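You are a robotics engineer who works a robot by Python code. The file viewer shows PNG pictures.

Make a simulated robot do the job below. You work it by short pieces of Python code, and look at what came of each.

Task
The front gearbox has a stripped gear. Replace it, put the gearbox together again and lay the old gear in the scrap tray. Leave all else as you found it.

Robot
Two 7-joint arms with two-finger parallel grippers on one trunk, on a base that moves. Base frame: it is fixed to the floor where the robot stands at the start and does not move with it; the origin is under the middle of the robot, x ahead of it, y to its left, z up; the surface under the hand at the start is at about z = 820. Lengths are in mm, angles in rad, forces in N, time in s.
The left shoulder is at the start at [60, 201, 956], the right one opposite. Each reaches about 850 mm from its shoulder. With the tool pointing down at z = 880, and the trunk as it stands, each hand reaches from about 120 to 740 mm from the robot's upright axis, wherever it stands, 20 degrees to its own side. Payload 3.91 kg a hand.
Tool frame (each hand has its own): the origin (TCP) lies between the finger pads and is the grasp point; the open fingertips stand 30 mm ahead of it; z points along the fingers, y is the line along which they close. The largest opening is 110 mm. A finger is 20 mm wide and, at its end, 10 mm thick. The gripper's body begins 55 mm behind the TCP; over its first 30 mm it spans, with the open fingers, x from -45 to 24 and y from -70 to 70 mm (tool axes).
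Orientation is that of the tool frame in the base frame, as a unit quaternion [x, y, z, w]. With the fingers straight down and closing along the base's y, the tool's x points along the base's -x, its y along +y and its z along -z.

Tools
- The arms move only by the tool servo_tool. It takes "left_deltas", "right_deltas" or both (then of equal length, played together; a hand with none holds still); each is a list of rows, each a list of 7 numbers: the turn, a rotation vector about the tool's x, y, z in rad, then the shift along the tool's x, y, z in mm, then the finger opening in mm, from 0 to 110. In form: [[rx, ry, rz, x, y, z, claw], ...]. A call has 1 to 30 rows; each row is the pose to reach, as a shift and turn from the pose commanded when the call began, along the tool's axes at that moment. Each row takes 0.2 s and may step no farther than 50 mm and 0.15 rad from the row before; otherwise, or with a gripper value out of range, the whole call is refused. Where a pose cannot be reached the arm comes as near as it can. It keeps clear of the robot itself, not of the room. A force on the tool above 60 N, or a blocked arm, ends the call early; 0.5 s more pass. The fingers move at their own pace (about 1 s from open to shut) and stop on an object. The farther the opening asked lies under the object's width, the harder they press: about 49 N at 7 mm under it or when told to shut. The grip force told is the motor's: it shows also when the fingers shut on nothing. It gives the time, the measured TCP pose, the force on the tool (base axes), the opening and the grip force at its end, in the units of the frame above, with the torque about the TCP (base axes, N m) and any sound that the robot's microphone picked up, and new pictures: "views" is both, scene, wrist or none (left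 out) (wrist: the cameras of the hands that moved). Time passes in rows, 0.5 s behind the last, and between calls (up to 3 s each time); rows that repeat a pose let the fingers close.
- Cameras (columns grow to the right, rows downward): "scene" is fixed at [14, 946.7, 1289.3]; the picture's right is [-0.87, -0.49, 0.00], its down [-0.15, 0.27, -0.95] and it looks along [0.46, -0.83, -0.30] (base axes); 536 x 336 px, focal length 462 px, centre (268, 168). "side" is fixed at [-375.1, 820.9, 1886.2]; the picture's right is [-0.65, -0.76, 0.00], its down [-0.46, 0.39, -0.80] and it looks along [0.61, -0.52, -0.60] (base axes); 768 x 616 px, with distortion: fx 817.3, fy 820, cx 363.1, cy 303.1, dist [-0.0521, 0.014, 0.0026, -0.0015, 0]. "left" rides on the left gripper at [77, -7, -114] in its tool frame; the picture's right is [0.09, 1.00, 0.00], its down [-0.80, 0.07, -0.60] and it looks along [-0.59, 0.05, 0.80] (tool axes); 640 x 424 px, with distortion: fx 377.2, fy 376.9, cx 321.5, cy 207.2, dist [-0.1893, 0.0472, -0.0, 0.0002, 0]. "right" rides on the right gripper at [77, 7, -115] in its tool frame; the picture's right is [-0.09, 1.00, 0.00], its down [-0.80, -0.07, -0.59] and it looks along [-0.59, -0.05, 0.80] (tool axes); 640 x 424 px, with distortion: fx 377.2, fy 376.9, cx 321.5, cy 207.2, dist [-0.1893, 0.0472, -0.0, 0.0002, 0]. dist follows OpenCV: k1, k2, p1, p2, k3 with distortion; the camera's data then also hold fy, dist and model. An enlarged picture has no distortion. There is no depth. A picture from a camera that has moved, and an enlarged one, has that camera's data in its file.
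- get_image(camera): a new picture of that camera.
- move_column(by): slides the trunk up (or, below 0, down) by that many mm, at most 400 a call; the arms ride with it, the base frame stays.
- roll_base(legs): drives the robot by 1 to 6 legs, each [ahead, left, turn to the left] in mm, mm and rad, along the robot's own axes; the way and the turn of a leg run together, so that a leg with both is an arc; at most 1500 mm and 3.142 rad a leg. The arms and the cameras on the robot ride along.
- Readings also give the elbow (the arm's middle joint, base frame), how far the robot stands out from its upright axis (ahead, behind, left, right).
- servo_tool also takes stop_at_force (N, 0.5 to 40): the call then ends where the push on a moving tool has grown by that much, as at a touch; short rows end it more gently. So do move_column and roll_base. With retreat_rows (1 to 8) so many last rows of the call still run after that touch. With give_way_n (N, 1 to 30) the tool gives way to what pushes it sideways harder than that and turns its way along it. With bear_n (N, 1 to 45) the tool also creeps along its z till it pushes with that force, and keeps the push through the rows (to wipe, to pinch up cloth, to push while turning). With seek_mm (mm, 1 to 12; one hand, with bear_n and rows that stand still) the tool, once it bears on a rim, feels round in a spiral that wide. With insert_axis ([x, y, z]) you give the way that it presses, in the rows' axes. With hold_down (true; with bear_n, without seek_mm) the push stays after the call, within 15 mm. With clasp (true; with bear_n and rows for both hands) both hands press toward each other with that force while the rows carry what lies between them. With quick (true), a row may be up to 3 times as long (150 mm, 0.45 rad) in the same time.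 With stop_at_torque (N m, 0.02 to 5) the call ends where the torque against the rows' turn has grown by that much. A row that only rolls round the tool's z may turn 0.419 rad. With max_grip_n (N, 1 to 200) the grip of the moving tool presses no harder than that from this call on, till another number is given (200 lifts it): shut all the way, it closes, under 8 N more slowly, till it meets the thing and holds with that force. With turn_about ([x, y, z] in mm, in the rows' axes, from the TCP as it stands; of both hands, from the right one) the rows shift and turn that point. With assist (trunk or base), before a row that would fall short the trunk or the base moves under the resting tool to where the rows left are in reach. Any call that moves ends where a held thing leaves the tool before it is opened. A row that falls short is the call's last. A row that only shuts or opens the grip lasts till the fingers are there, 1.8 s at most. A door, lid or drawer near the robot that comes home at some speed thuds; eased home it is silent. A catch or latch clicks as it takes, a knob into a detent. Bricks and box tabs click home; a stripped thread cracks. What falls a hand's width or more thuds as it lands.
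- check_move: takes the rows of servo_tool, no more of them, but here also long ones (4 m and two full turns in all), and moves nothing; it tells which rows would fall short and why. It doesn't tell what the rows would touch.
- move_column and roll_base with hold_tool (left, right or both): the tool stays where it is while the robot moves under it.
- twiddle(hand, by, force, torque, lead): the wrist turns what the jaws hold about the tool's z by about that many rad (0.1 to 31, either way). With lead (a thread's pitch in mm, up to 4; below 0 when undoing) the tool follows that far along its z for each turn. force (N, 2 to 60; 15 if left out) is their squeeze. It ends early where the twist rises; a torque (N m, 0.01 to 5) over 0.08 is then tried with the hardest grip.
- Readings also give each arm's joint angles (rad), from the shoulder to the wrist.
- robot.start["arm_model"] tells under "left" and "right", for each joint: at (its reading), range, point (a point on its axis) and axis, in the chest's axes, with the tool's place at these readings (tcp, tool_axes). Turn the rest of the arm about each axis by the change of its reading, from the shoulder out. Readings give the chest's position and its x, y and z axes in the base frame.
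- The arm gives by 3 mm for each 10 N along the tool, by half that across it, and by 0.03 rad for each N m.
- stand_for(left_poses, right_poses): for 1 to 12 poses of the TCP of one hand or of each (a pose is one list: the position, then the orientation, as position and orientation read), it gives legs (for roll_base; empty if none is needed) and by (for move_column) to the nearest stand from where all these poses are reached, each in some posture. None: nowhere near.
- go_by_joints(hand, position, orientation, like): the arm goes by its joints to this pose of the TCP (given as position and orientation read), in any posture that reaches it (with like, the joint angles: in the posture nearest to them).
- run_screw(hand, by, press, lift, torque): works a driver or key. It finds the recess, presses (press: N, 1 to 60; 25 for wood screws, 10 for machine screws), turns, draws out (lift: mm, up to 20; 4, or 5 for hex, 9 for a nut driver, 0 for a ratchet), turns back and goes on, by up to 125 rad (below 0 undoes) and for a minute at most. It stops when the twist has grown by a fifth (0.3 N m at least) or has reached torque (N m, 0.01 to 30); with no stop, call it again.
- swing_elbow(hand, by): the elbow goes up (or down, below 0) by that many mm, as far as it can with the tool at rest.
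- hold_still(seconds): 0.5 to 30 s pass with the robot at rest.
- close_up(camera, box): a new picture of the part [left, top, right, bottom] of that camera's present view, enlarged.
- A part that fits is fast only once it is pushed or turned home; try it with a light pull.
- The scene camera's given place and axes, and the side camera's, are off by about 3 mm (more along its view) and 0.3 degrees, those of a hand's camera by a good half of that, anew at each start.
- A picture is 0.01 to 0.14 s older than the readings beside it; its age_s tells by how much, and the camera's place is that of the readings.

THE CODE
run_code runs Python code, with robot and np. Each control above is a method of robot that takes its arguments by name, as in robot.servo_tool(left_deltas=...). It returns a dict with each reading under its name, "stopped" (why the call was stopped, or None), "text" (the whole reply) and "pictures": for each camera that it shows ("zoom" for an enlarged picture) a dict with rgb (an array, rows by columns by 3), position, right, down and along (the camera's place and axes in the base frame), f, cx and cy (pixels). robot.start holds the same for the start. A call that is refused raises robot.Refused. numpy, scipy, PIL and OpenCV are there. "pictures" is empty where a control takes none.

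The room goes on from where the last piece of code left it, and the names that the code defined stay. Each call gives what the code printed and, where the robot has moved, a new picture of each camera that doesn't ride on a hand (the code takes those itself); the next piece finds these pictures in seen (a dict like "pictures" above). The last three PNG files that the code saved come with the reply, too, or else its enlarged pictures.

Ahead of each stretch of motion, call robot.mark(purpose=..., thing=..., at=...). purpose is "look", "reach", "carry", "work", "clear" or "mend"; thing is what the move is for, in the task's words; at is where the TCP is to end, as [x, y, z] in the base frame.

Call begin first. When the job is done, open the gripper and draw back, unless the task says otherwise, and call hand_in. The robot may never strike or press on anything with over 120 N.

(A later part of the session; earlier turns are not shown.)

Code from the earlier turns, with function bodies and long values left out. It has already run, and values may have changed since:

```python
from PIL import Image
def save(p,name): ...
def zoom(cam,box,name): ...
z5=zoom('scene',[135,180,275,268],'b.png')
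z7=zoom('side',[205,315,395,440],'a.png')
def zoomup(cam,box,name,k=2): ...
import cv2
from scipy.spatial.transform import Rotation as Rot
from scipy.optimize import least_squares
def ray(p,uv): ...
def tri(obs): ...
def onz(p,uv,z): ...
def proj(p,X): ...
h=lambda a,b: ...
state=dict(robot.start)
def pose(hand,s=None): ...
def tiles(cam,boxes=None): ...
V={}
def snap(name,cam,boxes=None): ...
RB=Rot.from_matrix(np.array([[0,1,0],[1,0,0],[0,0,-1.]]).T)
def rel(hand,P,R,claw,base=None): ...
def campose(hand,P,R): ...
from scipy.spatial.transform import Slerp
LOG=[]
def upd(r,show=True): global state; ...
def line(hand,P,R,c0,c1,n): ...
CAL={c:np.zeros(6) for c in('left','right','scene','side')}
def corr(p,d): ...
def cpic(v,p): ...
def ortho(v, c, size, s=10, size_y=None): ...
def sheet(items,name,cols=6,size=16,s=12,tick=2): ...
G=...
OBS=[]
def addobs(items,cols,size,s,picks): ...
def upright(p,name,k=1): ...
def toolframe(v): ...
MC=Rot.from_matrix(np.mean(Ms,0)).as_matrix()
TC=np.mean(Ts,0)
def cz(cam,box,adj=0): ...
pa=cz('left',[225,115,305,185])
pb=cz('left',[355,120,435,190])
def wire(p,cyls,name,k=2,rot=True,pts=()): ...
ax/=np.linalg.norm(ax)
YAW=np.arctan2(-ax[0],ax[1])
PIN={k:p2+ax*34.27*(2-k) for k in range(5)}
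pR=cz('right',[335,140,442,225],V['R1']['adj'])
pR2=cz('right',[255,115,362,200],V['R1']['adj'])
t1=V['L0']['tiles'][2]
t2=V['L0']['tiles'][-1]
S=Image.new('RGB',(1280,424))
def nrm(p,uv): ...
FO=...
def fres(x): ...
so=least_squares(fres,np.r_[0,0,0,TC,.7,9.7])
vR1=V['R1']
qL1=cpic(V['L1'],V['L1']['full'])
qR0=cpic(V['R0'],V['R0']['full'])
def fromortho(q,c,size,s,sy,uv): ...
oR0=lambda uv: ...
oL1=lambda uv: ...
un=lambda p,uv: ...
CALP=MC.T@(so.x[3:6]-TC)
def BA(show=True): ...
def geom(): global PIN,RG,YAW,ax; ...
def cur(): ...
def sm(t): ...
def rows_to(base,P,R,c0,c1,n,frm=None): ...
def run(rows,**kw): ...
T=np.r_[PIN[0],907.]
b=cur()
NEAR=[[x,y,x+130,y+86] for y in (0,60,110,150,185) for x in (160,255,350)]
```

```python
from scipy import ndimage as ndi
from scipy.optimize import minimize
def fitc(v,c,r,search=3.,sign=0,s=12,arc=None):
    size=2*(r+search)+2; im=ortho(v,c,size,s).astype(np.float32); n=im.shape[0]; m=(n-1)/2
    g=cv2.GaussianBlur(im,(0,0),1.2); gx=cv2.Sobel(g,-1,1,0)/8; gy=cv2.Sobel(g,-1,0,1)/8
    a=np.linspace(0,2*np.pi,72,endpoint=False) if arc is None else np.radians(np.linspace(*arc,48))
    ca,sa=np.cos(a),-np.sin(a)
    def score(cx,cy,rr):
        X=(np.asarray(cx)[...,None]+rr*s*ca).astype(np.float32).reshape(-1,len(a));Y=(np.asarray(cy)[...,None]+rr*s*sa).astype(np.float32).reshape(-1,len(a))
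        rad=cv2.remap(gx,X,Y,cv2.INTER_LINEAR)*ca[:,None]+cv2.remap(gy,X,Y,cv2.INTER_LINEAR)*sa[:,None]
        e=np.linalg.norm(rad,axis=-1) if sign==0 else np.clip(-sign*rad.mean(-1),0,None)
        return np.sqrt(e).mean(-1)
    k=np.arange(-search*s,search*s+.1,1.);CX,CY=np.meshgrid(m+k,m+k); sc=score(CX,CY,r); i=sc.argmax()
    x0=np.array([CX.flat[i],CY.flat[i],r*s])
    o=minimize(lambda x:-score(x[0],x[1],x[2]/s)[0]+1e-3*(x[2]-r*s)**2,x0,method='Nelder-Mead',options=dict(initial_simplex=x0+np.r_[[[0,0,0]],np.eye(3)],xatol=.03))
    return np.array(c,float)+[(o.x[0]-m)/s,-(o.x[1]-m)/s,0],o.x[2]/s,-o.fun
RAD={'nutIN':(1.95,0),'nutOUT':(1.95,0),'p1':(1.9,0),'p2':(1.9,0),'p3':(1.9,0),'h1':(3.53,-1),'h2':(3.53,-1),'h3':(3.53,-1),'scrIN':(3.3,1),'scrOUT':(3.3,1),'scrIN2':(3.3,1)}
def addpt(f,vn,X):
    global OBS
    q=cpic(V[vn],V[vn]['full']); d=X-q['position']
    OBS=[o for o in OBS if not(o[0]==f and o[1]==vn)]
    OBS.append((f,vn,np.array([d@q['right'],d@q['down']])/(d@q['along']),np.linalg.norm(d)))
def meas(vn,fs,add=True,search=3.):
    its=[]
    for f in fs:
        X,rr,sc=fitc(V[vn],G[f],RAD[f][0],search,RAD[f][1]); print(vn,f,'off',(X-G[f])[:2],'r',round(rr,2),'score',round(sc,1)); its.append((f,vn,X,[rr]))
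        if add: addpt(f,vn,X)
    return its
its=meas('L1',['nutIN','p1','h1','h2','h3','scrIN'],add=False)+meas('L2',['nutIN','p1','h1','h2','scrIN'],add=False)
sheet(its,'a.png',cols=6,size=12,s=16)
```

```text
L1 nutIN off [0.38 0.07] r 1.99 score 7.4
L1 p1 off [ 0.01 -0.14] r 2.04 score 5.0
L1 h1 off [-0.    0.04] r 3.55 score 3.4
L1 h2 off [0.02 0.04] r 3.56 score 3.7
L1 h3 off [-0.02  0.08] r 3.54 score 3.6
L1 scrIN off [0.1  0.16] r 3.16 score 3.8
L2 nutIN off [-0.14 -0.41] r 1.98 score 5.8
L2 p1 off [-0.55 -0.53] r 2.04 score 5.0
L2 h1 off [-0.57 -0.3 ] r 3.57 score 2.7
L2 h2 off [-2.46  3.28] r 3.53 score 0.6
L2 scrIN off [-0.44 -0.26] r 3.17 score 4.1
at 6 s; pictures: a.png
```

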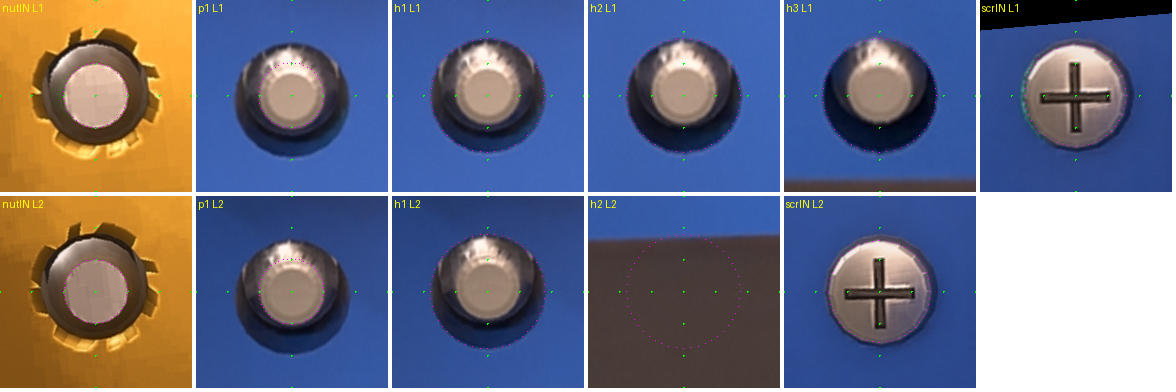

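```python
its=meas('L0',['nutIN','p2','p3','h2','h3','scrIN','scrOUT','nutOUT'],search=1)+meas('L1',['nutIN','p1','p2','p3','h1','h2','h3','scrIN'],search=1)+meas('L2',['nutIN','p1','h1','scrIN'],search=1)+meas('R0',['nutIN','nutOUT','p1','p3','h1','h3','scrIN','scrOUT'],search=1)+meas('R1',['nutIN','nutOUT','p1','p2','p3','h2','h3'],search=1)
BA();geom()
def truepose(vn):
    v=V[vn]; q=cpic(v,v['full']); M=np.stack([q['right'],q['down'],q['along']],1)
    Mc=MC@Rot.from_rotvec(CAL['left'][:3]).as_matrix(); R=Rot.from_matrix(M@Mc.T); return q['position']-R.apply(TC+MC@CAL['left'][3:]),R
for k in('L0','L1','L2'): print(k,truepose(k)[0],toolframe(V[k])[0],V[k]['pose'][0])
sheet(its,'a.png',cols=12,size=10,s=12)
```

```text
L0 nutIN off [ 0.07 -0.01] r 1.99 score 6.9
L0 p2 off [ 0.27 -0.52] r 1.84 score 4.6
L0 p3 off [ 0.25 -0.51] r 1.86 score 4.5
L0 h2 off [-0.07 -0.03] r 3.55 score 3.3
L0 h3 off [-0.08  0.02] r 3.54 score 3.1
L0 scrIN off [-0.34  0.12] r 3.07 score 3.9
L0 scrOUT off [-0.17  0.34] r 3.18 score 3.7
L0 nutOUT off [-0.08 -0.11] r 1.97 score 4.8
L1 nutIN off [0.38 0.07] r 1.99 score 7.4
L1 p1 off [ 0.01 -0.14] r 2.04 score 5.0
L1 p2 off [ 0.   -0.22] r 2.04 score 5.6
L1 p3 off [-0.1  -0.52] r 1.87 score 4.9
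L1 h1 off [-0.    0.04] r 3.55 score 3.4
L1 h2 off [0.02 0.04] r 3.56 score 3.7
L1 h3 off [-0.02  0.08] r 3.54 score 3.6
L1 scrIN off [0.1  0.16] r 3.16 score 3.8
L2 nutIN off [-0.14 -0.41] r 1.98 score 5.8
L2 p1 off [-0.55 -0.53] r 2.04 score 5.0
L2 h1 off [-0.57 -0.3 ] r 3.57 score 2.7
L2 scrIN off [-0.44 -0.26] r 3.17 score 4.1
R0 nutIN off [0.03 0.02] r 1.98 score 6.3
R0 nutOUT off [-0.    0.09] r 1.99 score 6.9
R0 p1 off [-0.69 -0.23] r 2.06 score 5.3
R0 p3 off [-0.46  0.16] r 1.94 score 5.5
R0 h1 off [-0.14 -0.01] r 3.53 score 4.2
R0 h3 off [-0.06  0.01] r 3.53 score 4.6
R0 scrIN off [-0.23 -0.28] r 3.15 score 4.0
R0 scrOUT off [-0.17  0.04] r 3.13 score 4.0
R1 nutIN off [-0.06  0.17] r 2.01 score 3.4
R1 nutOUT off [-0.15 -0.11] r 1.97 score 4.2
R1 p1 off [0.04 0.14] r 1.98 score 4.3
R1 p2 off [0.21 0.12] r 1.99 score 4.3
R1 p3 off [0.34 0.23] r 1.93 score 4.4
R1 h2 off [-0.27 -0.26] r 3.52 score 2.5
R1 h3 off [-0.24 -0.23] r 3.51 score 2.7
rms 0.6847620203182138
left [-1.09  0.27 -1.27  0.03 -0.74 -0.18]
right [ 3.14  1.38 -2.   -0.91 -0.61 -2.62]
L0 [ 0.19  1.03  0.76  0.3  -0.02  0.08]
L1 [-0.66  0.41 -1.19 -0.02  0.38  0.38]
L2 [-0.18  0.61 -0.05  0.23 -0.15 -0.18]
R0 [ 0.03  0.21 -0.24 -0.33  0.07 -0.27]
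R1 [ 0.47  0.01 -0.08  0.29 -0.1   0.15]
h1 [477.88  80.68 874.05]
h2 [478.61  46.47 874.14]
h3 [479.3   12.22 874.15]
newgear [588.42  98.05 848.37]
nutIN [476.42 156.23 887.02]
nutOUT [480.91 -63.29 887.29]
p1 [477.78  80.66 873.48]
p2 [478.63  46.42 873.82]
p3 [479.11  12.25 873.98]
scrIN [452.27 161.75 840.25]
scrOUT [457.09 -69.71 840.56]
t3 [638.85 164.35 841.28]
t4 [639.39 134.45 841.42]
0.020475064229491805 {0: array([477.23, 114.83]), 1: array([477.93,  80.63]), 2: array([478.63,  46.42]), 3: array([479.33,  12.22]), 4: array([480.03, -21.98])}
L0 [ 387.17  218.86 1026.03] [ 387.2   218.42 1026.13] [ 387.1  218.2 1026.6]
L1 [480.56 114.31 955.94] [480.48 114.9  955.97] [480.7 114.8 955.5]
L2 [476.2  114.54 907.26] [475.91 114.29 907.19] [476.2 115.3 904.8]
at 6 s; pictures: a.png
```

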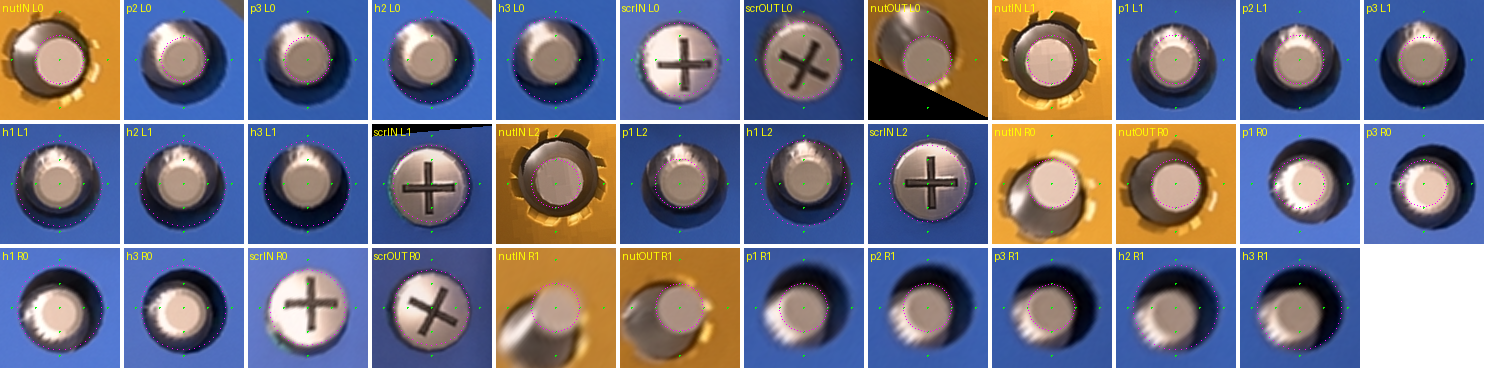

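```python
b=truepose('L2'); T=np.r_[PIN[0],907.3]
robot.mark(purpose='work',thing='input knob (pull it off its shaft)',at=(T+[0,0,20]).tolist())
rows=[rel('left',T,RG,31,b),rel('left',T,RG,12,b)]+[rel('left',T+[0,0,z],RG,12,b) for z in (1.5,4,8,12,16,20)]
r=run(rows,stop_at_force=35); print(r['text'][-300:])
def look(lb=(170,40,470,240),rb=None,X=None,w=60):
    save(robot.close_up(camera='left',box=list(lb))['pictures']['zoom'],'a.png')
    if X is None: X=cur()[0]-[0,0,35]
    u=proj(corr(robot.get_image(camera='right')['pictures']['right'],CAL['right']),X)[0]
    upright(robot.close_up(camera='right',box=[int(u[0]-w*.75),int(u[1]-w/2),int(u[0]+w*.75),int(u[1]+w/2)])['pictures']['zoom'],'b.png',1)
look()
```

```text
t 8.6 stop None P [477.  115.5 926.3] rot [-0.0028, 0.0, 0.0212] F [0.8, -0.7, -1.5] T [-0.02, -0.07, 0.02] open 22.8 grip 49.0
    {"left joints allow a turn about the tool's z of": [2.269, -5.061]}
    cam-based [476.09 114.58 926.82] [-0.0044, -0.0016, -0.0006]
 joints allow a turn about the tool's z of: [2.269, -5.061]
trunk travel left (down, up): [-400.0, 190.0]
robot x, y, heading: [-1.6, -0.7, 0.003]
stands out: [534.0, 287.0, 350.0, 424.0]
chest position: [1.5, -0.7, 957.4]
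chest axes: [[1.0, 0.0, -0.0013], [0.0, 1.0, 0.0003], [0.0013, -0.0003, 1.0]]
at 9 s; pictures: scene, side, a.png, b.png
```

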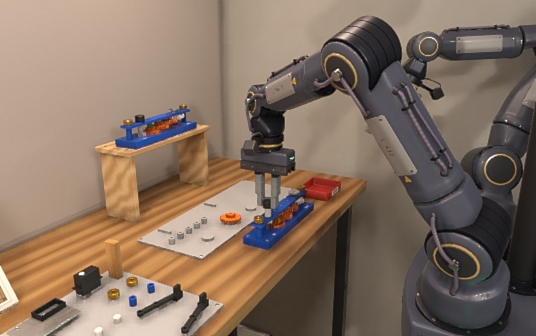

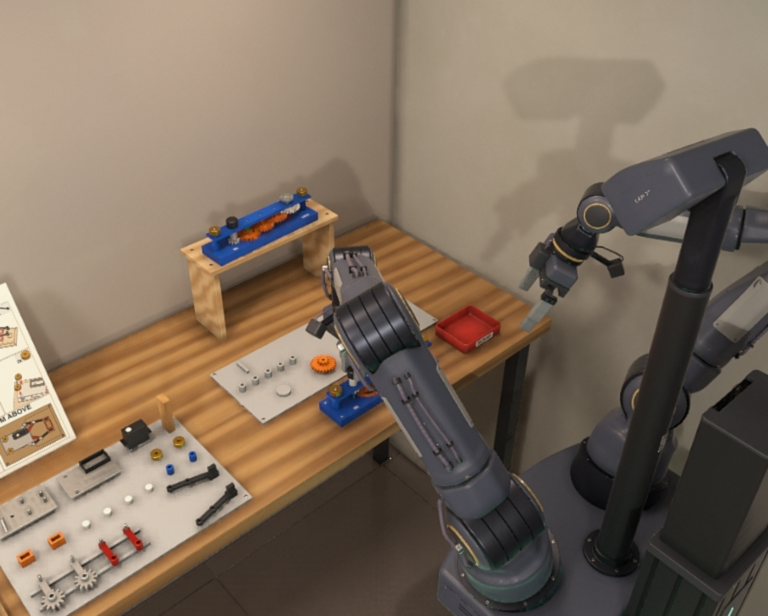

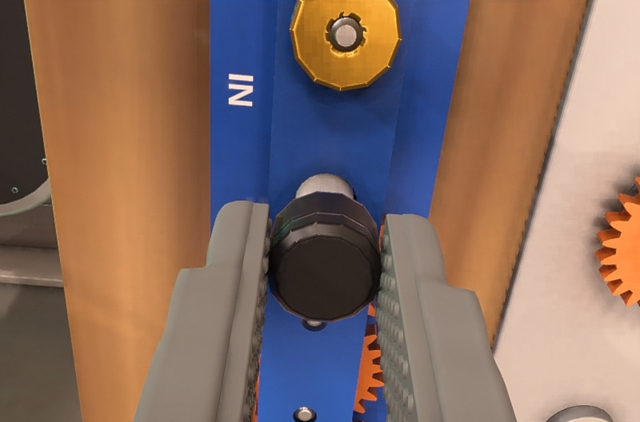

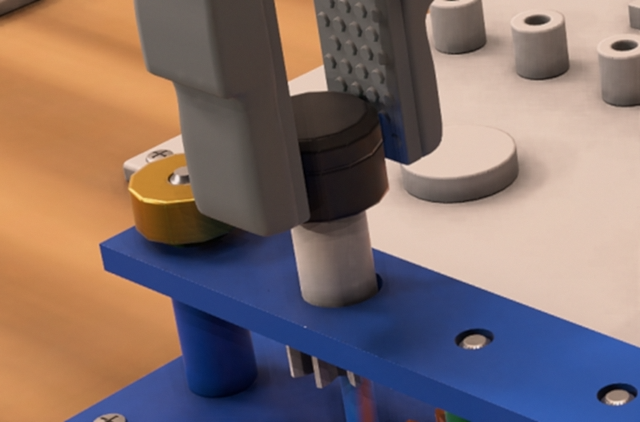

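```python
b=cur(); T=b[0].copy()
robot.mark(purpose='work',thing='input knob (pull it off its shaft)',at=(T+[0,0,18]).tolist())
rows=[rel('left',T+[0,0,z],b[1],12,b) for z in (2,4,6,8,10,12,15,18)]
r=run(rows,stop_at_force=32); print(r['text'][-200:])
look(w=80,X=np.r_[PIN[0],875])
```

```text
t 10.7 stop None P [479.5 115.6 944.5] rot [-0.0042, 0.0014, 0.0184] F [-0.7, -0.1, 0.5] T [-0.01, -0.03, -0.02] open 22.8 grip 49.2
    {"left joints allow a turn about the tool's z of": [2.269, -5.061], 'heard': 'pop'}
    cam-based [479.22 115.09 944.19] [-0.0018, 0.0018, -0.0004]
 x, y, heading: [-1.6, -0.7, 0.003]
stands out: [535.0, 287.0, 351.0, 423.0]
chest position: [1.4, -0.7, 957.4]
chest axes: [[1.0, 0.0, -0.0012], [0.0, 1.0, 0.0003], [0.0012, -0.0003, 1.0]]
heard: pop
at 11 s; pictures: scene, side, a.png, b.png
```

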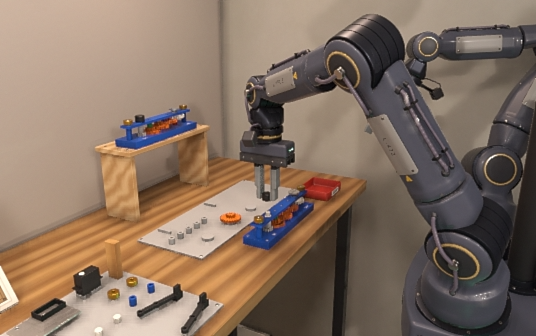

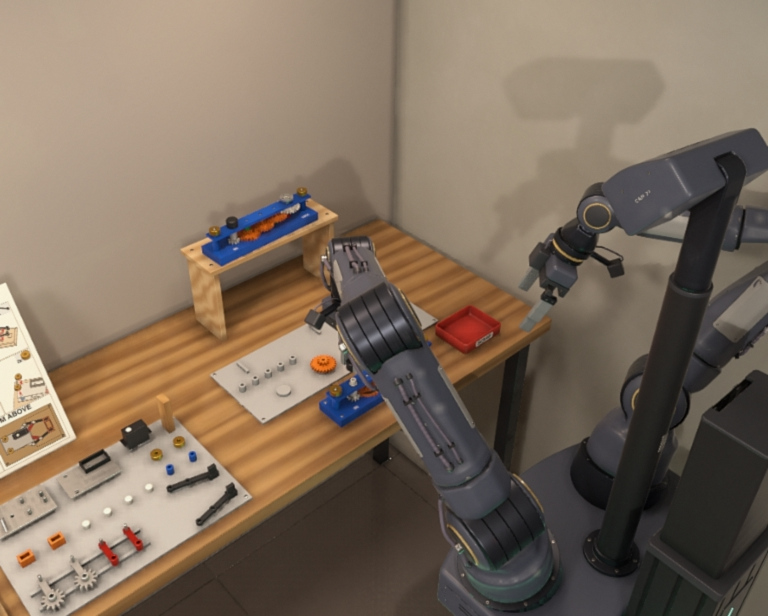

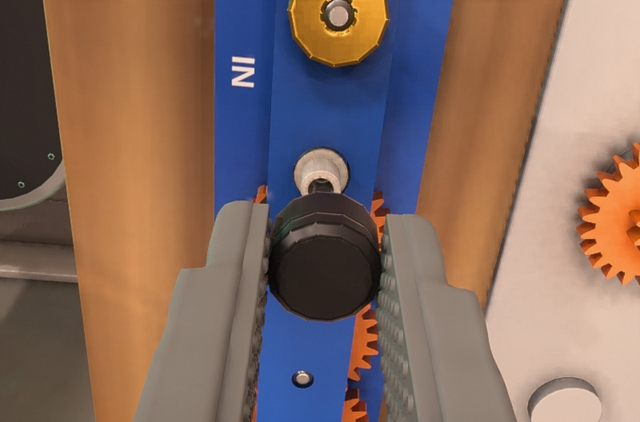

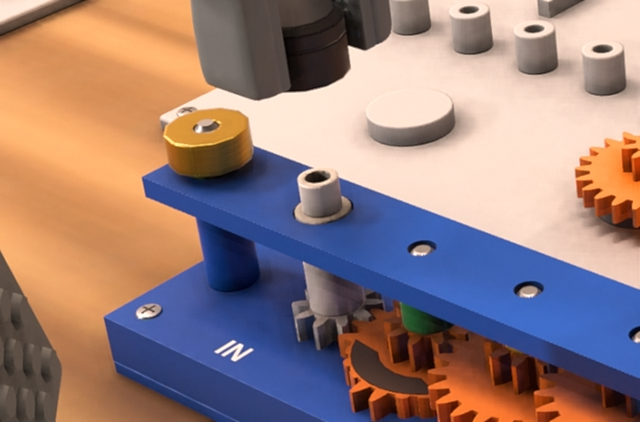

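```python
def curve(pts,rad=22):
    pts=[np.array(p,float) for p in pts]; out=[pts[0]]
    for i in range(1,len(pts)-1):
        a,b_,c=pts[i-1:i+2]; la,lc=np.linalg.norm(b_-a),np.linalg.norm(c-b_)
        rr=rad[i-1] if hasattr(rad,'__len__') else rad
        ra=min(rr,la*(1 if i==1 else .5)); rc=min(rr,lc*(1 if i==len(pts)-2 else .5))
        p,q=b_+(a-b_)/max(la,1e-6)*ra,b_+(c-b_)/max(lc,1e-6)*rc
        out+=[(1-t)**2*p+2*t*(1-t)*b_+t*t*q for t in np.linspace(0,1,15)]
    out.append(pts[-1]); out=np.array(out); s=np.r_[0,np.cumsum(np.linalg.norm(np.diff(out,axis=0),axis=1)+1e-9)]
    return out,s
def path(b,pts,R,c0,c1=None,step=24,rad=22,n=None,cspan=(0.25,0.7),rspan=(0.15,0.8),frm=None):
    p0,r0=frm or b; c1=c0 if c1 is None else c1
    out,s=curve([p0]+list(pts),rad); L=s[-1]; ang=(r0.inv()*R).magnitude()
    n=n or int(max(3,np.ceil(1.5*L/step)+1,np.ceil(ang/0.14*1.5*1.5/(rspan[1]-rspan[0])))); sl=Slerp([0,1],Rot.concatenate([r0,R])); rows=[]
    for i in range(1,n+1):
        u=sm(i/n); P=np.array([np.interp(u*L,s,out[:,k]) for k in range(3)])
        f=lambda sp:float(np.clip((u-sp[0])/(sp[1]-sp[0]),0,1))
        rows.append(rel('left',P,sl(sm(f(rspan))),c0+(c1-c0)*f(cspan),b))
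    return rows
def touch(depth,claw,force=4,step=1.5,R=None,xy=None,**kw):
    b=cur(); n=int(np.ceil(depth/step)); P=b[0].copy()
    if xy is not None: P[:2]=xy
    return run([rel('left',P-[0,0,depth*i/n],R or b[1],claw,b) for i in range(1,n+1)],stop_at_force=force,**kw)
snap('L3','left',NEAR)
SPOT={'knob':(582,150)}
T=np.r_[SPOT['knob'],864.]
robot.mark(purpose='carry',thing='input knob (to the mat)',at=[582,150,860])
b=cur(); r=run(path(b,[(582,150,938),T],RG,12,rad=45))
r=touch(9,12,force=4)
look()
```

```text
t 13.4 stop None P [579.5 150.4 863.2] rot [0.0, -0.0028, 0.0198] F [-0.5, -0.2, 0.5] T [0.0, 0.01, 0.0] open 22.8 grip 48.9
    {"left joints allow a turn about the tool's z of": [2.094, -4.887]}
    cam-based [579.78 150.45 864.38] [0.0014, -0.0029, -0.0]
t 15.2 stop stopped in row 6 (left hand): the force on the tool changed by as much as was asked; the commanded pose now lies on the row's line, as far along as the tool got P [580.4 150.1 859.6] rot [0.0, -0.0028, 0.0198] F [-0.1, 0.5, 0.2] T [-0.01, 0.0, -0.01] open 22.8 grip 48.7
    {"left joints allow a turn about the tool's z of": [2.094, -4.887], 'stopped in row 6 (left hand)': "the force on the tool changed by as much as was asked; the commanded pose now lies on the row's line, as far along as the tool got"}
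    cam-based [580.41 149.39 860.2 ] [0.0001, -0.0039, -0.0011]
at 15 s; pictures: scene, side, a.png, b.png
```

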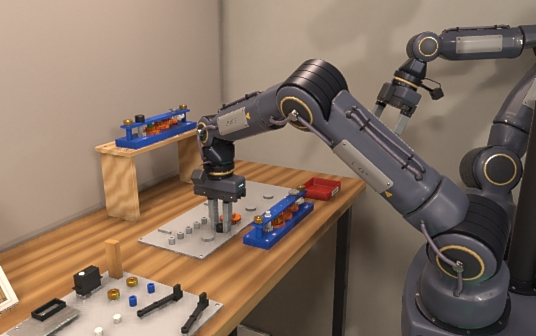

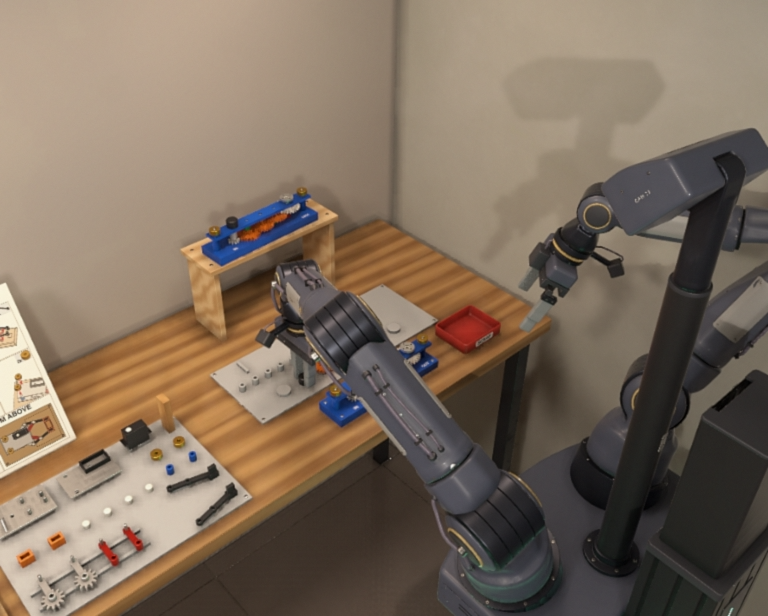

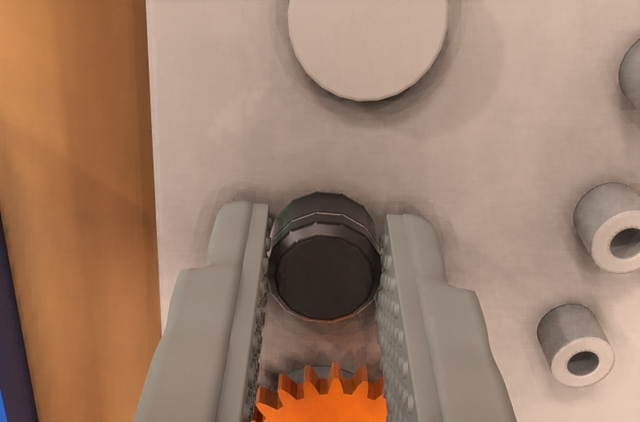

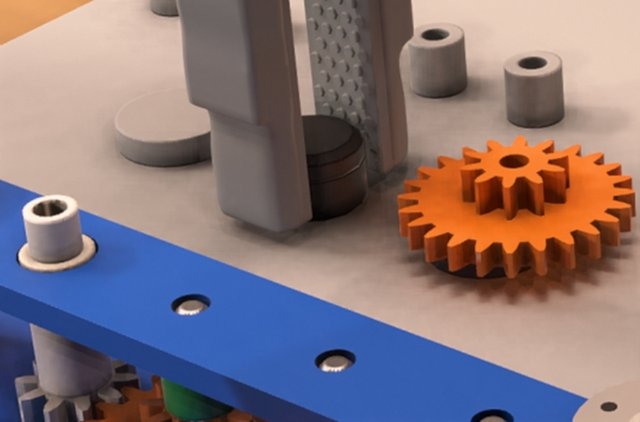

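```python
snap('K_set','left',NEAR); SPOT['knob']=cur()[0].copy()
b=cur(); T=np.r_[PIN[4],908.5]
robot.mark(purpose='reach',thing='output flange',at=T.tolist())
rows=[rel('left',b[0],b[1],35,b)]+path(b,[b[0]+[0,0,85],np.r_[PIN[4],950],T],RG,35,41,step=30,rad=35)
r=run(rows)
snap('L4','left',NEAR)
its=meas('L3',['nutIN','h1','scrIN'],add=False)+meas('L4',['h3','nutOUT'],add=False)
sheet(its,'c.png',cols=6,size=12,s=12)
look()
```

```text
t 19.4 stop None P [479.3 -21.9 906.2] rot [0.0, 0.0085, 0.0198] F [-0.1, 0.2, -0.2] T [0.01, -0.01, -0.01] open 40.6 grip 0.2
    {"left joints allow a turn about the tool's z of": [2.618, -4.712]}
    cam-based [480.31 -21.83 907.57] [0.0008, 0.0051, -0.0009]
L3 nutIN off [ 1.27 -0.17] r 1.98 score 6.8
L3 h1 off [1.17 2.1 ] r 3.54 score 0.3
L3 scrIN off [ 1.3 -0.2] r 3.15 score 4.0
L4 h3 off [ 0.32 -0.48] r 3.53 score 3.9
L4 nutOUT off [ 0.16 -0.1 ] r 1.97 score 4.9
at 19 s; pictures: scene, side, c.png, a.png, b.png
```

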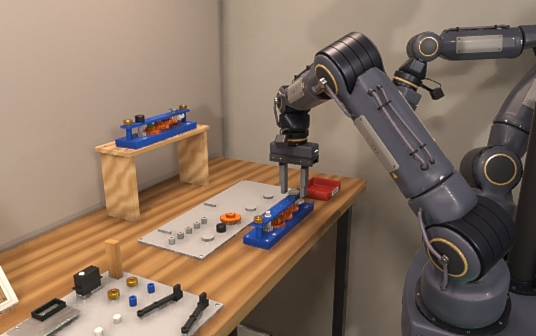

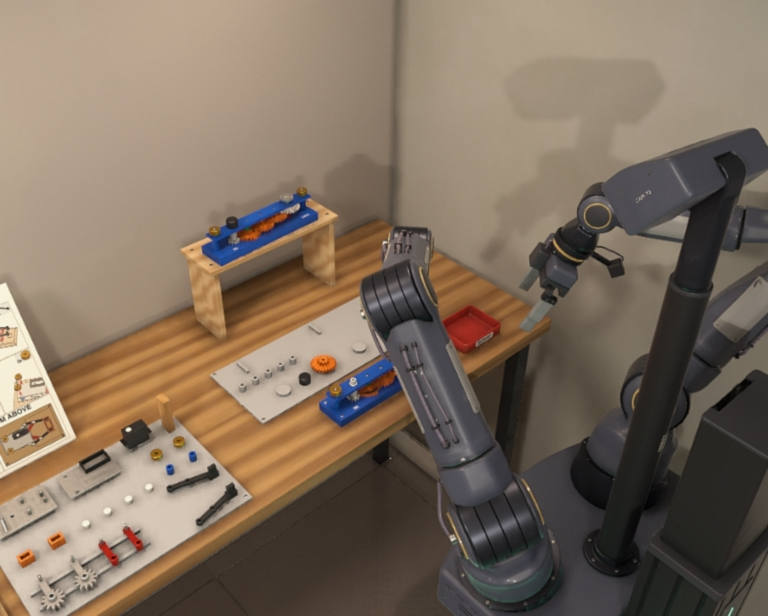

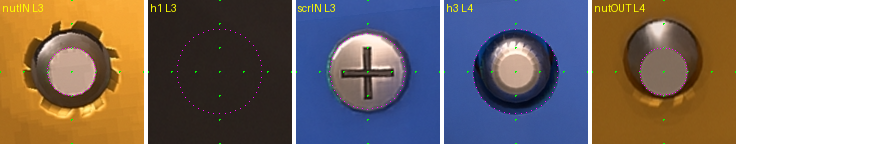

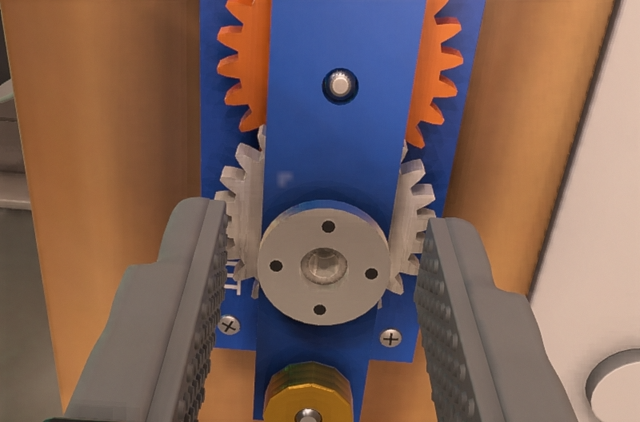

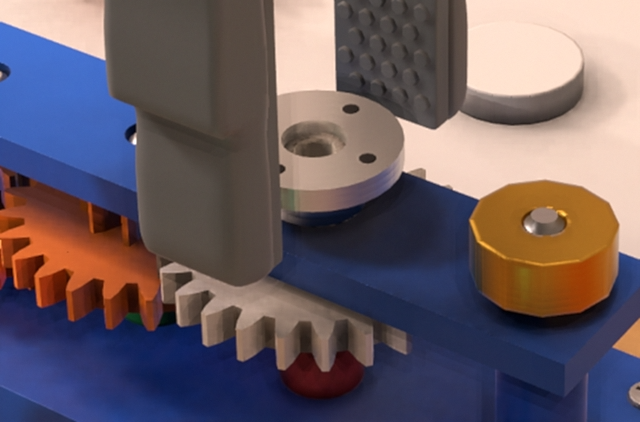

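```python
Mc=MC@Rot.from_rotvec(CAL['left'][:3]).as_matrix(); Tc=TC+MC@CAL['left'][3:]
def cpic(v,p):
    if 'tp' in v:
        q=dict(p);P,R=v['tp']; q['position']=P+R.apply(Tc); q['right'],q['down'],q['along']=(R.as_matrix()@Mc).T; return q
    return corr(p,CAL[v['cam']]+v.get('adj',0))
EST=dict(P=np.array([480.0,-21.8,907.3]),R=Rot.from_rotvec([0.0004,0.004,-0.0005])*RG,var=np.ones(3)*.5**2)
def est(): return EST['P'].copy(),EST['R']
def fuse(r):
    p1,R1=pose('left');p2_,R2=cur(); z=(p1+p2_)/2
    K=EST['var']/(EST['var']+.65**2); inn=z-EST['P']; EST['P']=EST['P']+K*inn; EST['var']=(1-K)*EST['var']
    e=((R1*EST['R'].inv()).as_rotvec()+(R2*EST['R'].inv()).as_rotvec())/2
    EST['R']=Rot.from_rotvec(e*(.3 if np.linalg.norm(e)<.012 else 1))*EST['R']
    print('    est',EST['P'],np.round((EST['R']*RG.inv()).as_rotvec(),4).tolist(),'innov',inn,np.round(e,4).tolist())
def upd(r,show=True):
    global state
    state={**state,**{k:v for k,v in r.items() if k!='pictures'}}; LOG.append({k:v for k,v in r.items() if k!='pictures'})
    print('t',r.get('t'),'F',r.get('left_wrist_force'),'T',r.get('left_torque'),'open',r.get('left_opening'),'grip',r.get('left_finger_force'))
    ex={k:v for k,v in r.items() if k not in robot.start and 'joints allow' not in k and not k.startswith('stopped')}
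    if r.get('stopped'): print('    STOP',r['stopped'][:260])
    if ex: print('   ',ex)
    return r
def run(rows,**kw):
    r=upd(robot.servo_tool(left_deltas=rows,**kw)); d=np.array(rows[-1]); P,R=est()
    EST['P']=P+R.apply(d[3:6]); EST['R']=R*Rot.from_rotvec(d[:3]); EST['var']=EST['var']+(.12+.002*np.linalg.norm(d[3:6]))**2
    if r['stopped'] or 'bear_n' in kw: EST['var'][2]+=100
    if 'seek_mm' in kw or 'give_way_n' in kw: EST['var'][:2]+=4
    fuse(r); return r
def touch(depth,claw,force=4,step=1.5,R=None,xy=None,**kw):
    b=est(); n=int(np.ceil(depth/step)); P=b[0].copy()
    if xy is not None: P[:2]=xy
    return run([rel('left',P-[0,0,depth*i/n],R or b[1],claw,b) for i in range(1,n+1)],stop_at_force=force,**kw)
NV=[0]
def view(name=None,boxes=None):
    NV[0]+=1; name=name or 'V%d'%NV[0]; v=snap(name,'left',boxes or NEAR); v['tp']=est(); return name
def locate(vn,fs,search=2.,apply=True,sheetname=None):
    v=V[vn]; its=[];ob=[]
    for f in fs:
        X,rr,sc=fitc(v,G[f],RAD[f][0],search,RAD[f][1]); q=cpic(v,v['full']); d=X-q['position']
        ok=sc>1.8 and abs(rr-RAD[f][0])<.25
        print('   ',f,'off',(X-G[f])[:2],'r %.2f score %.1f'%(rr,sc),'' if ok else 'REJECTED'); its.append((f,vn,X,[rr]))
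        if ok: ob.append((np.array(G[f]),np.array([d@q['right'],d@q['down']])/(d@q['along'])))
    if sheetname: sheet(its,sheetname,cols=8,size=12,s=12)
    P0,R0_=v['tp']; sd=np.maximum(np.sqrt(EST['var']),.45)
    def res(x):
        q=cpic(dict(tp=(P0+x[:3],Rot.from_rotvec(x[3:])*R0_)),{}); r=[]
        for X,xy in ob:
            d=X-q['position']; r+=list((np.array([d@q['right'],d@q['down']])/(d@q['along'])-xy)/.0009)
        return np.r_[r,x[:3]/sd,x[3:]/.002]
    s_=least_squares(res,np.zeros(6),x_scale=[1,1,1,.01,.01,.01]); v['tp']=(P0+s_.x[:3],Rot.from_rotvec(s_.x[3:])*R0_)
    print('    located',v['tp'][0],'shift',s_.x[:3],np.round(s_.x[3:],4).tolist(),'res',s_.fun[:-6])
    if apply:
        EST['P'],EST['R']=v['tp'][0].copy(),v['tp'][1]; EST['var']=np.diag(np.linalg.inv(s_.jac.T@s_.jac))[:3].copy()
def look(lb=(170,40,470,240),X=None,w=60):
    save(robot.close_up(camera='left',box=list(lb))['pictures']['zoom'],'a.png')
    if X is None: X=EST['P']-[0,0,35]
    u=proj(corr(robot.get_image(camera='right')['pictures']['right'],CAL['right']),X)[0]
    upright(robot.close_up(camera='right',box=[int(u[0]-w*.75),int(u[1]-w/2),int(u[0]+w*.75),int(u[1]+w/2)])['pictures']['zoom'],'b.png',1)
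V['L4']['tp']=est(); locate('L4',['h3','nutOUT','scrOUT'])
for z in (885.5,886.5): print(fitc(V['L4'],np.r_[PIN[4],z],14,2,0,arc=(180,360)),fitc(V['L4'],np.r_[PIN[4],z],5.1,1,0))
b=est(); T=np.r_[PIN[4],908.]
robot.mark(purpose='work',thing='output flange (pull it off its shaft)',at=(T+[0,0,20]).tolist())
rows=[rel('left',T,RG,35,b),rel('left',T,RG,16,b)]+[rel('left',T+[0,0,z],RG,16,b) for z in (1.5,3.5,6,8.5,11,14,17,20)]
r=run(rows,stop_at_force=35)
look()
```

```text
h3 off [ 0.02 -0.39] r 3.53 score 3.9 
    nutOUT off [-0.14  0.15] r 1.97 score 4.9 
    scrOUT off [-0.05 -0.05] r 3.21 score 3.7 
    located [480.02 -21.36 907.74] shift [0.02 0.44 0.44] [-0.0005, -0.0, 0.0008] res [-0.23 -0.77  0.23  0.83  0.12  0.09]
(array([480.06, -22.02, 885.5 ]), np.float64(13.92506345246133), np.float64(5.978465634388519)) (array([480.02, -21.75, 885.5 ]), np.float64(4.975409290903962), np.float64(4.075938467649869))
(array([480.  , -21.49, 886.5 ]), np.float64(13.790119065588064), np.float64(5.978543729748356)) (array([480.01, -21.46, 886.5 ]), np.float64(5.162015347639147), np.float64(3.734907681672146))
t 22.0 F [-0.4, -0.1, -0.4] T [-0.03, -0.01, -0.01] open 26.6 grip 49.3
    {'heard': 'pop'}
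    est [480.05 -22.02 928.2 ] [0.0004, -0.0007, 0.0001] innov [ 0.2  -0.37  0.91] [0.0012, -0.0025, 0.0005]
at 22 s; pictures: scene, side, a.png, b.png
```

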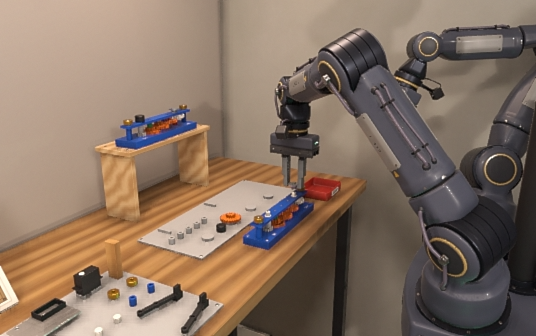

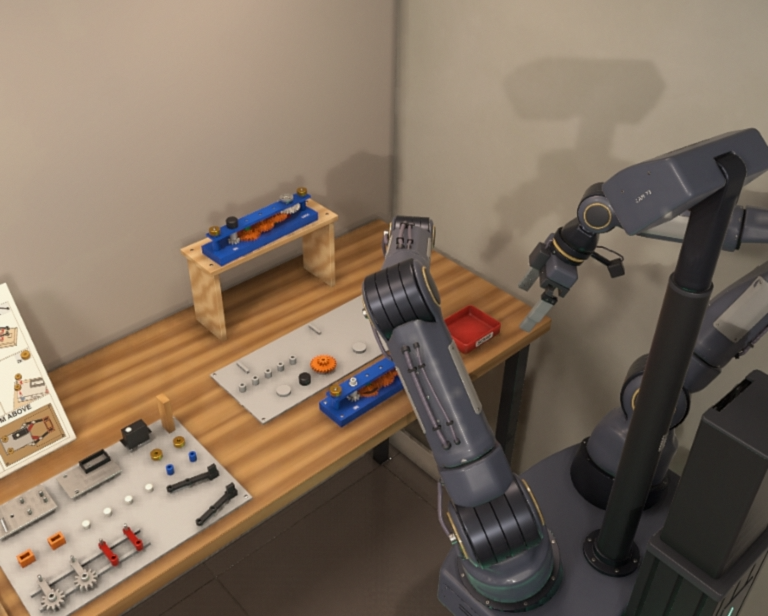

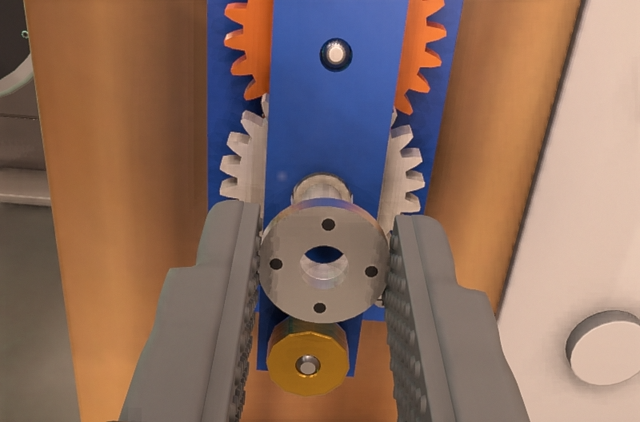

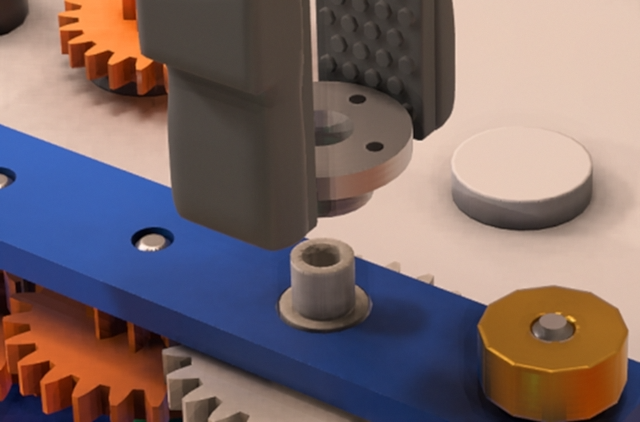

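```python
view('F_held'); locate('F_held',['h3','nutOUT'])
def setdown(name,xy,z,claw,via=None,above=3.5,force=4,rad=40,R=None):
    robot.mark(purpose='carry',thing=name+' (to the mat)',at=[xy[0],xy[1],z])
    b=est(); pts=via or [np.r_[xy,b[0][2]]]
    run(path(b,list(pts)+[np.r_[xy,z+above]],R or RG,claw,rad=rad,step=28))
    r=touch(above+4,claw,force=force); return r
r=setdown('output flange',(625,-38),861,16,via=[(625,-38,932)])
look()
```

```text
h3 off [-0.42 -0.29] r 3.54 score 4.0 
    nutOUT off [-0.47  0.13] r 1.97 score 5.2 
    located [480.43 -21.74 928.51] shift [0.38 0.28 0.31] [-0.0001, -0.0003, 0.0001] res [ 0.14 -0.66  0.18  0.79]
t 24.9 F [-0.5, -1.0, -0.3] T [-0.01, -0.01, 0.02] open 26.6 grip 48.7
    est [624.6  -38.23 864.65] [0.0006, -0.0007, 0.0002] innov [-1.2  -0.66  0.35] [0.002, -0.0025, 0.0008]
t 26.6 F [0.1, -1.0, 0.1] T [-0.06, 0.02, 0.01] open 26.6 grip 49.1
    STOP stopped in row 5 (left hand): the force on the tool changed by as much as was asked; the commanded pose now lies on the row's line, as far along as the tool got
    est [624.62 -38.75 861.14] [0.001, -0.0011, 0.0004] innov [ 0.08 -1.85  4.01] [0.0012, -0.0011, 0.0005]
at 27 s; pictures: scene, side, a.png, b.png
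```

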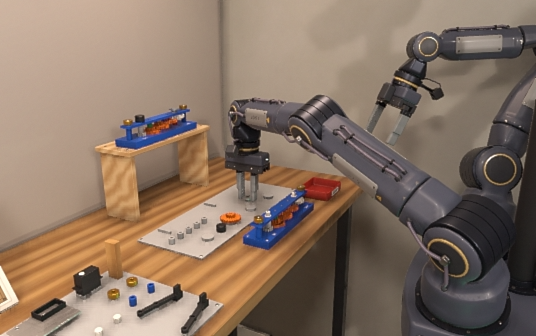

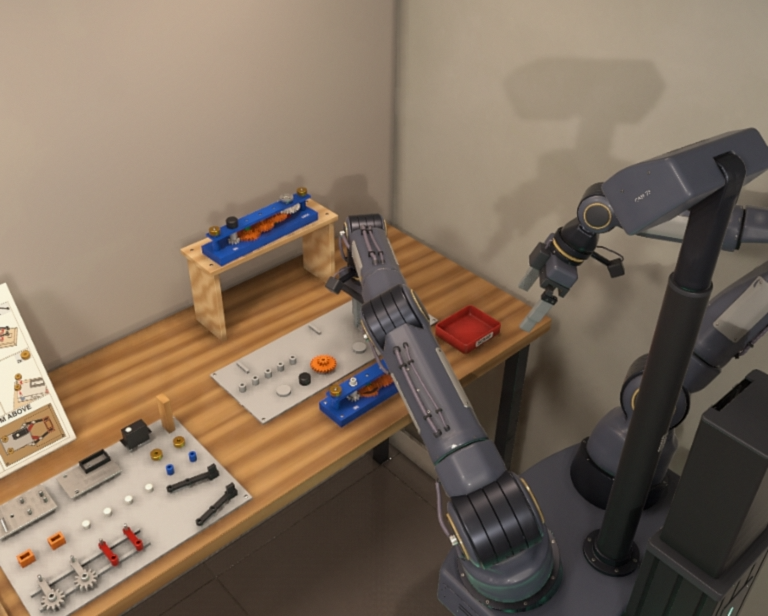

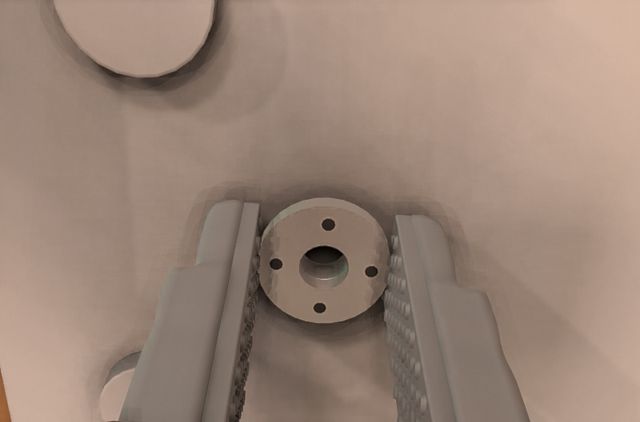

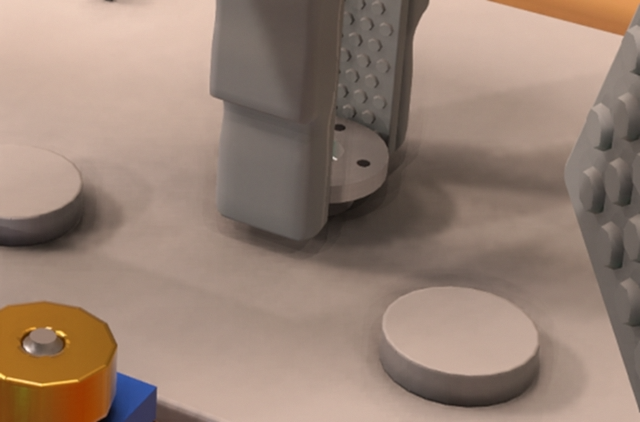

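```python
view('F_set'); SPOT['flange']=EST['P'].copy()
def leave_to(thing,T,copen,c1,zc=945,R=None,rad=35,step=30,purpose='reach',rspan=(0.2,0.8),cspan=(0.25,0.7)):
    b=est(); T=np.array(T,float); robot.mark(purpose=purpose,thing=thing,at=T.tolist())
    rows=[rel('left',b[0],b[1],copen,b)]+path(b,[np.r_[b[0][:2],zc],np.r_[T[:2],zc],T] if T[2]<zc-1 else [np.r_[b[0][:2],zc],T],R or RG,copen,c1,step=step,rad=rad,rspan=rspan,cspan=cspan)
    return run(rows)
r=leave_to('brass nut at the output end',np.r_[G['nutOUT'][:2],907.3],38,33,zc=942)
n=view('N1'); 
RAD['S4']=(3.25,0);G['S4']=tuple(np.r_[PIN[4],883.7]);RAD['S0']=(3.25,0);G['S0']=tuple(np.r_[PIN[0],883.7])
locate(n,['nutOUT','scrOUT','h3'])
Image.fromarray(ortho(V[n],(481,-50,885),60,10,90)).save('c.png')
look()
```

```text
t 29.9 F [0.5, 0.1, -0.4] T [-0.01, -0.01, 0.0] open 33.5 grip 0.0
    est [481.65 -63.45 907.31] [-0.0002, 0.001, 0.0001] innov [ 1.8  -0.4   0.02] [-0.0007, 0.0033, 0.0002]
    nutOUT off [-0.61  1.26] r 1.95 score 4.5 
    scrOUT off [-0.26  1.03] r 3.16 score 3.7 
    h3 off [-2.  2.] r 3.53 score -0.0 REJECTED
    located [482.12 -64.19 908.02] shift [ 0.47 -0.74  0.71] [-0.0001, 0.0005, -0.0002] res [ 0.72  0.86 -0.59 -0.25]
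at 30 s; pictures: scene, side, c.png, a.png, b.png
```

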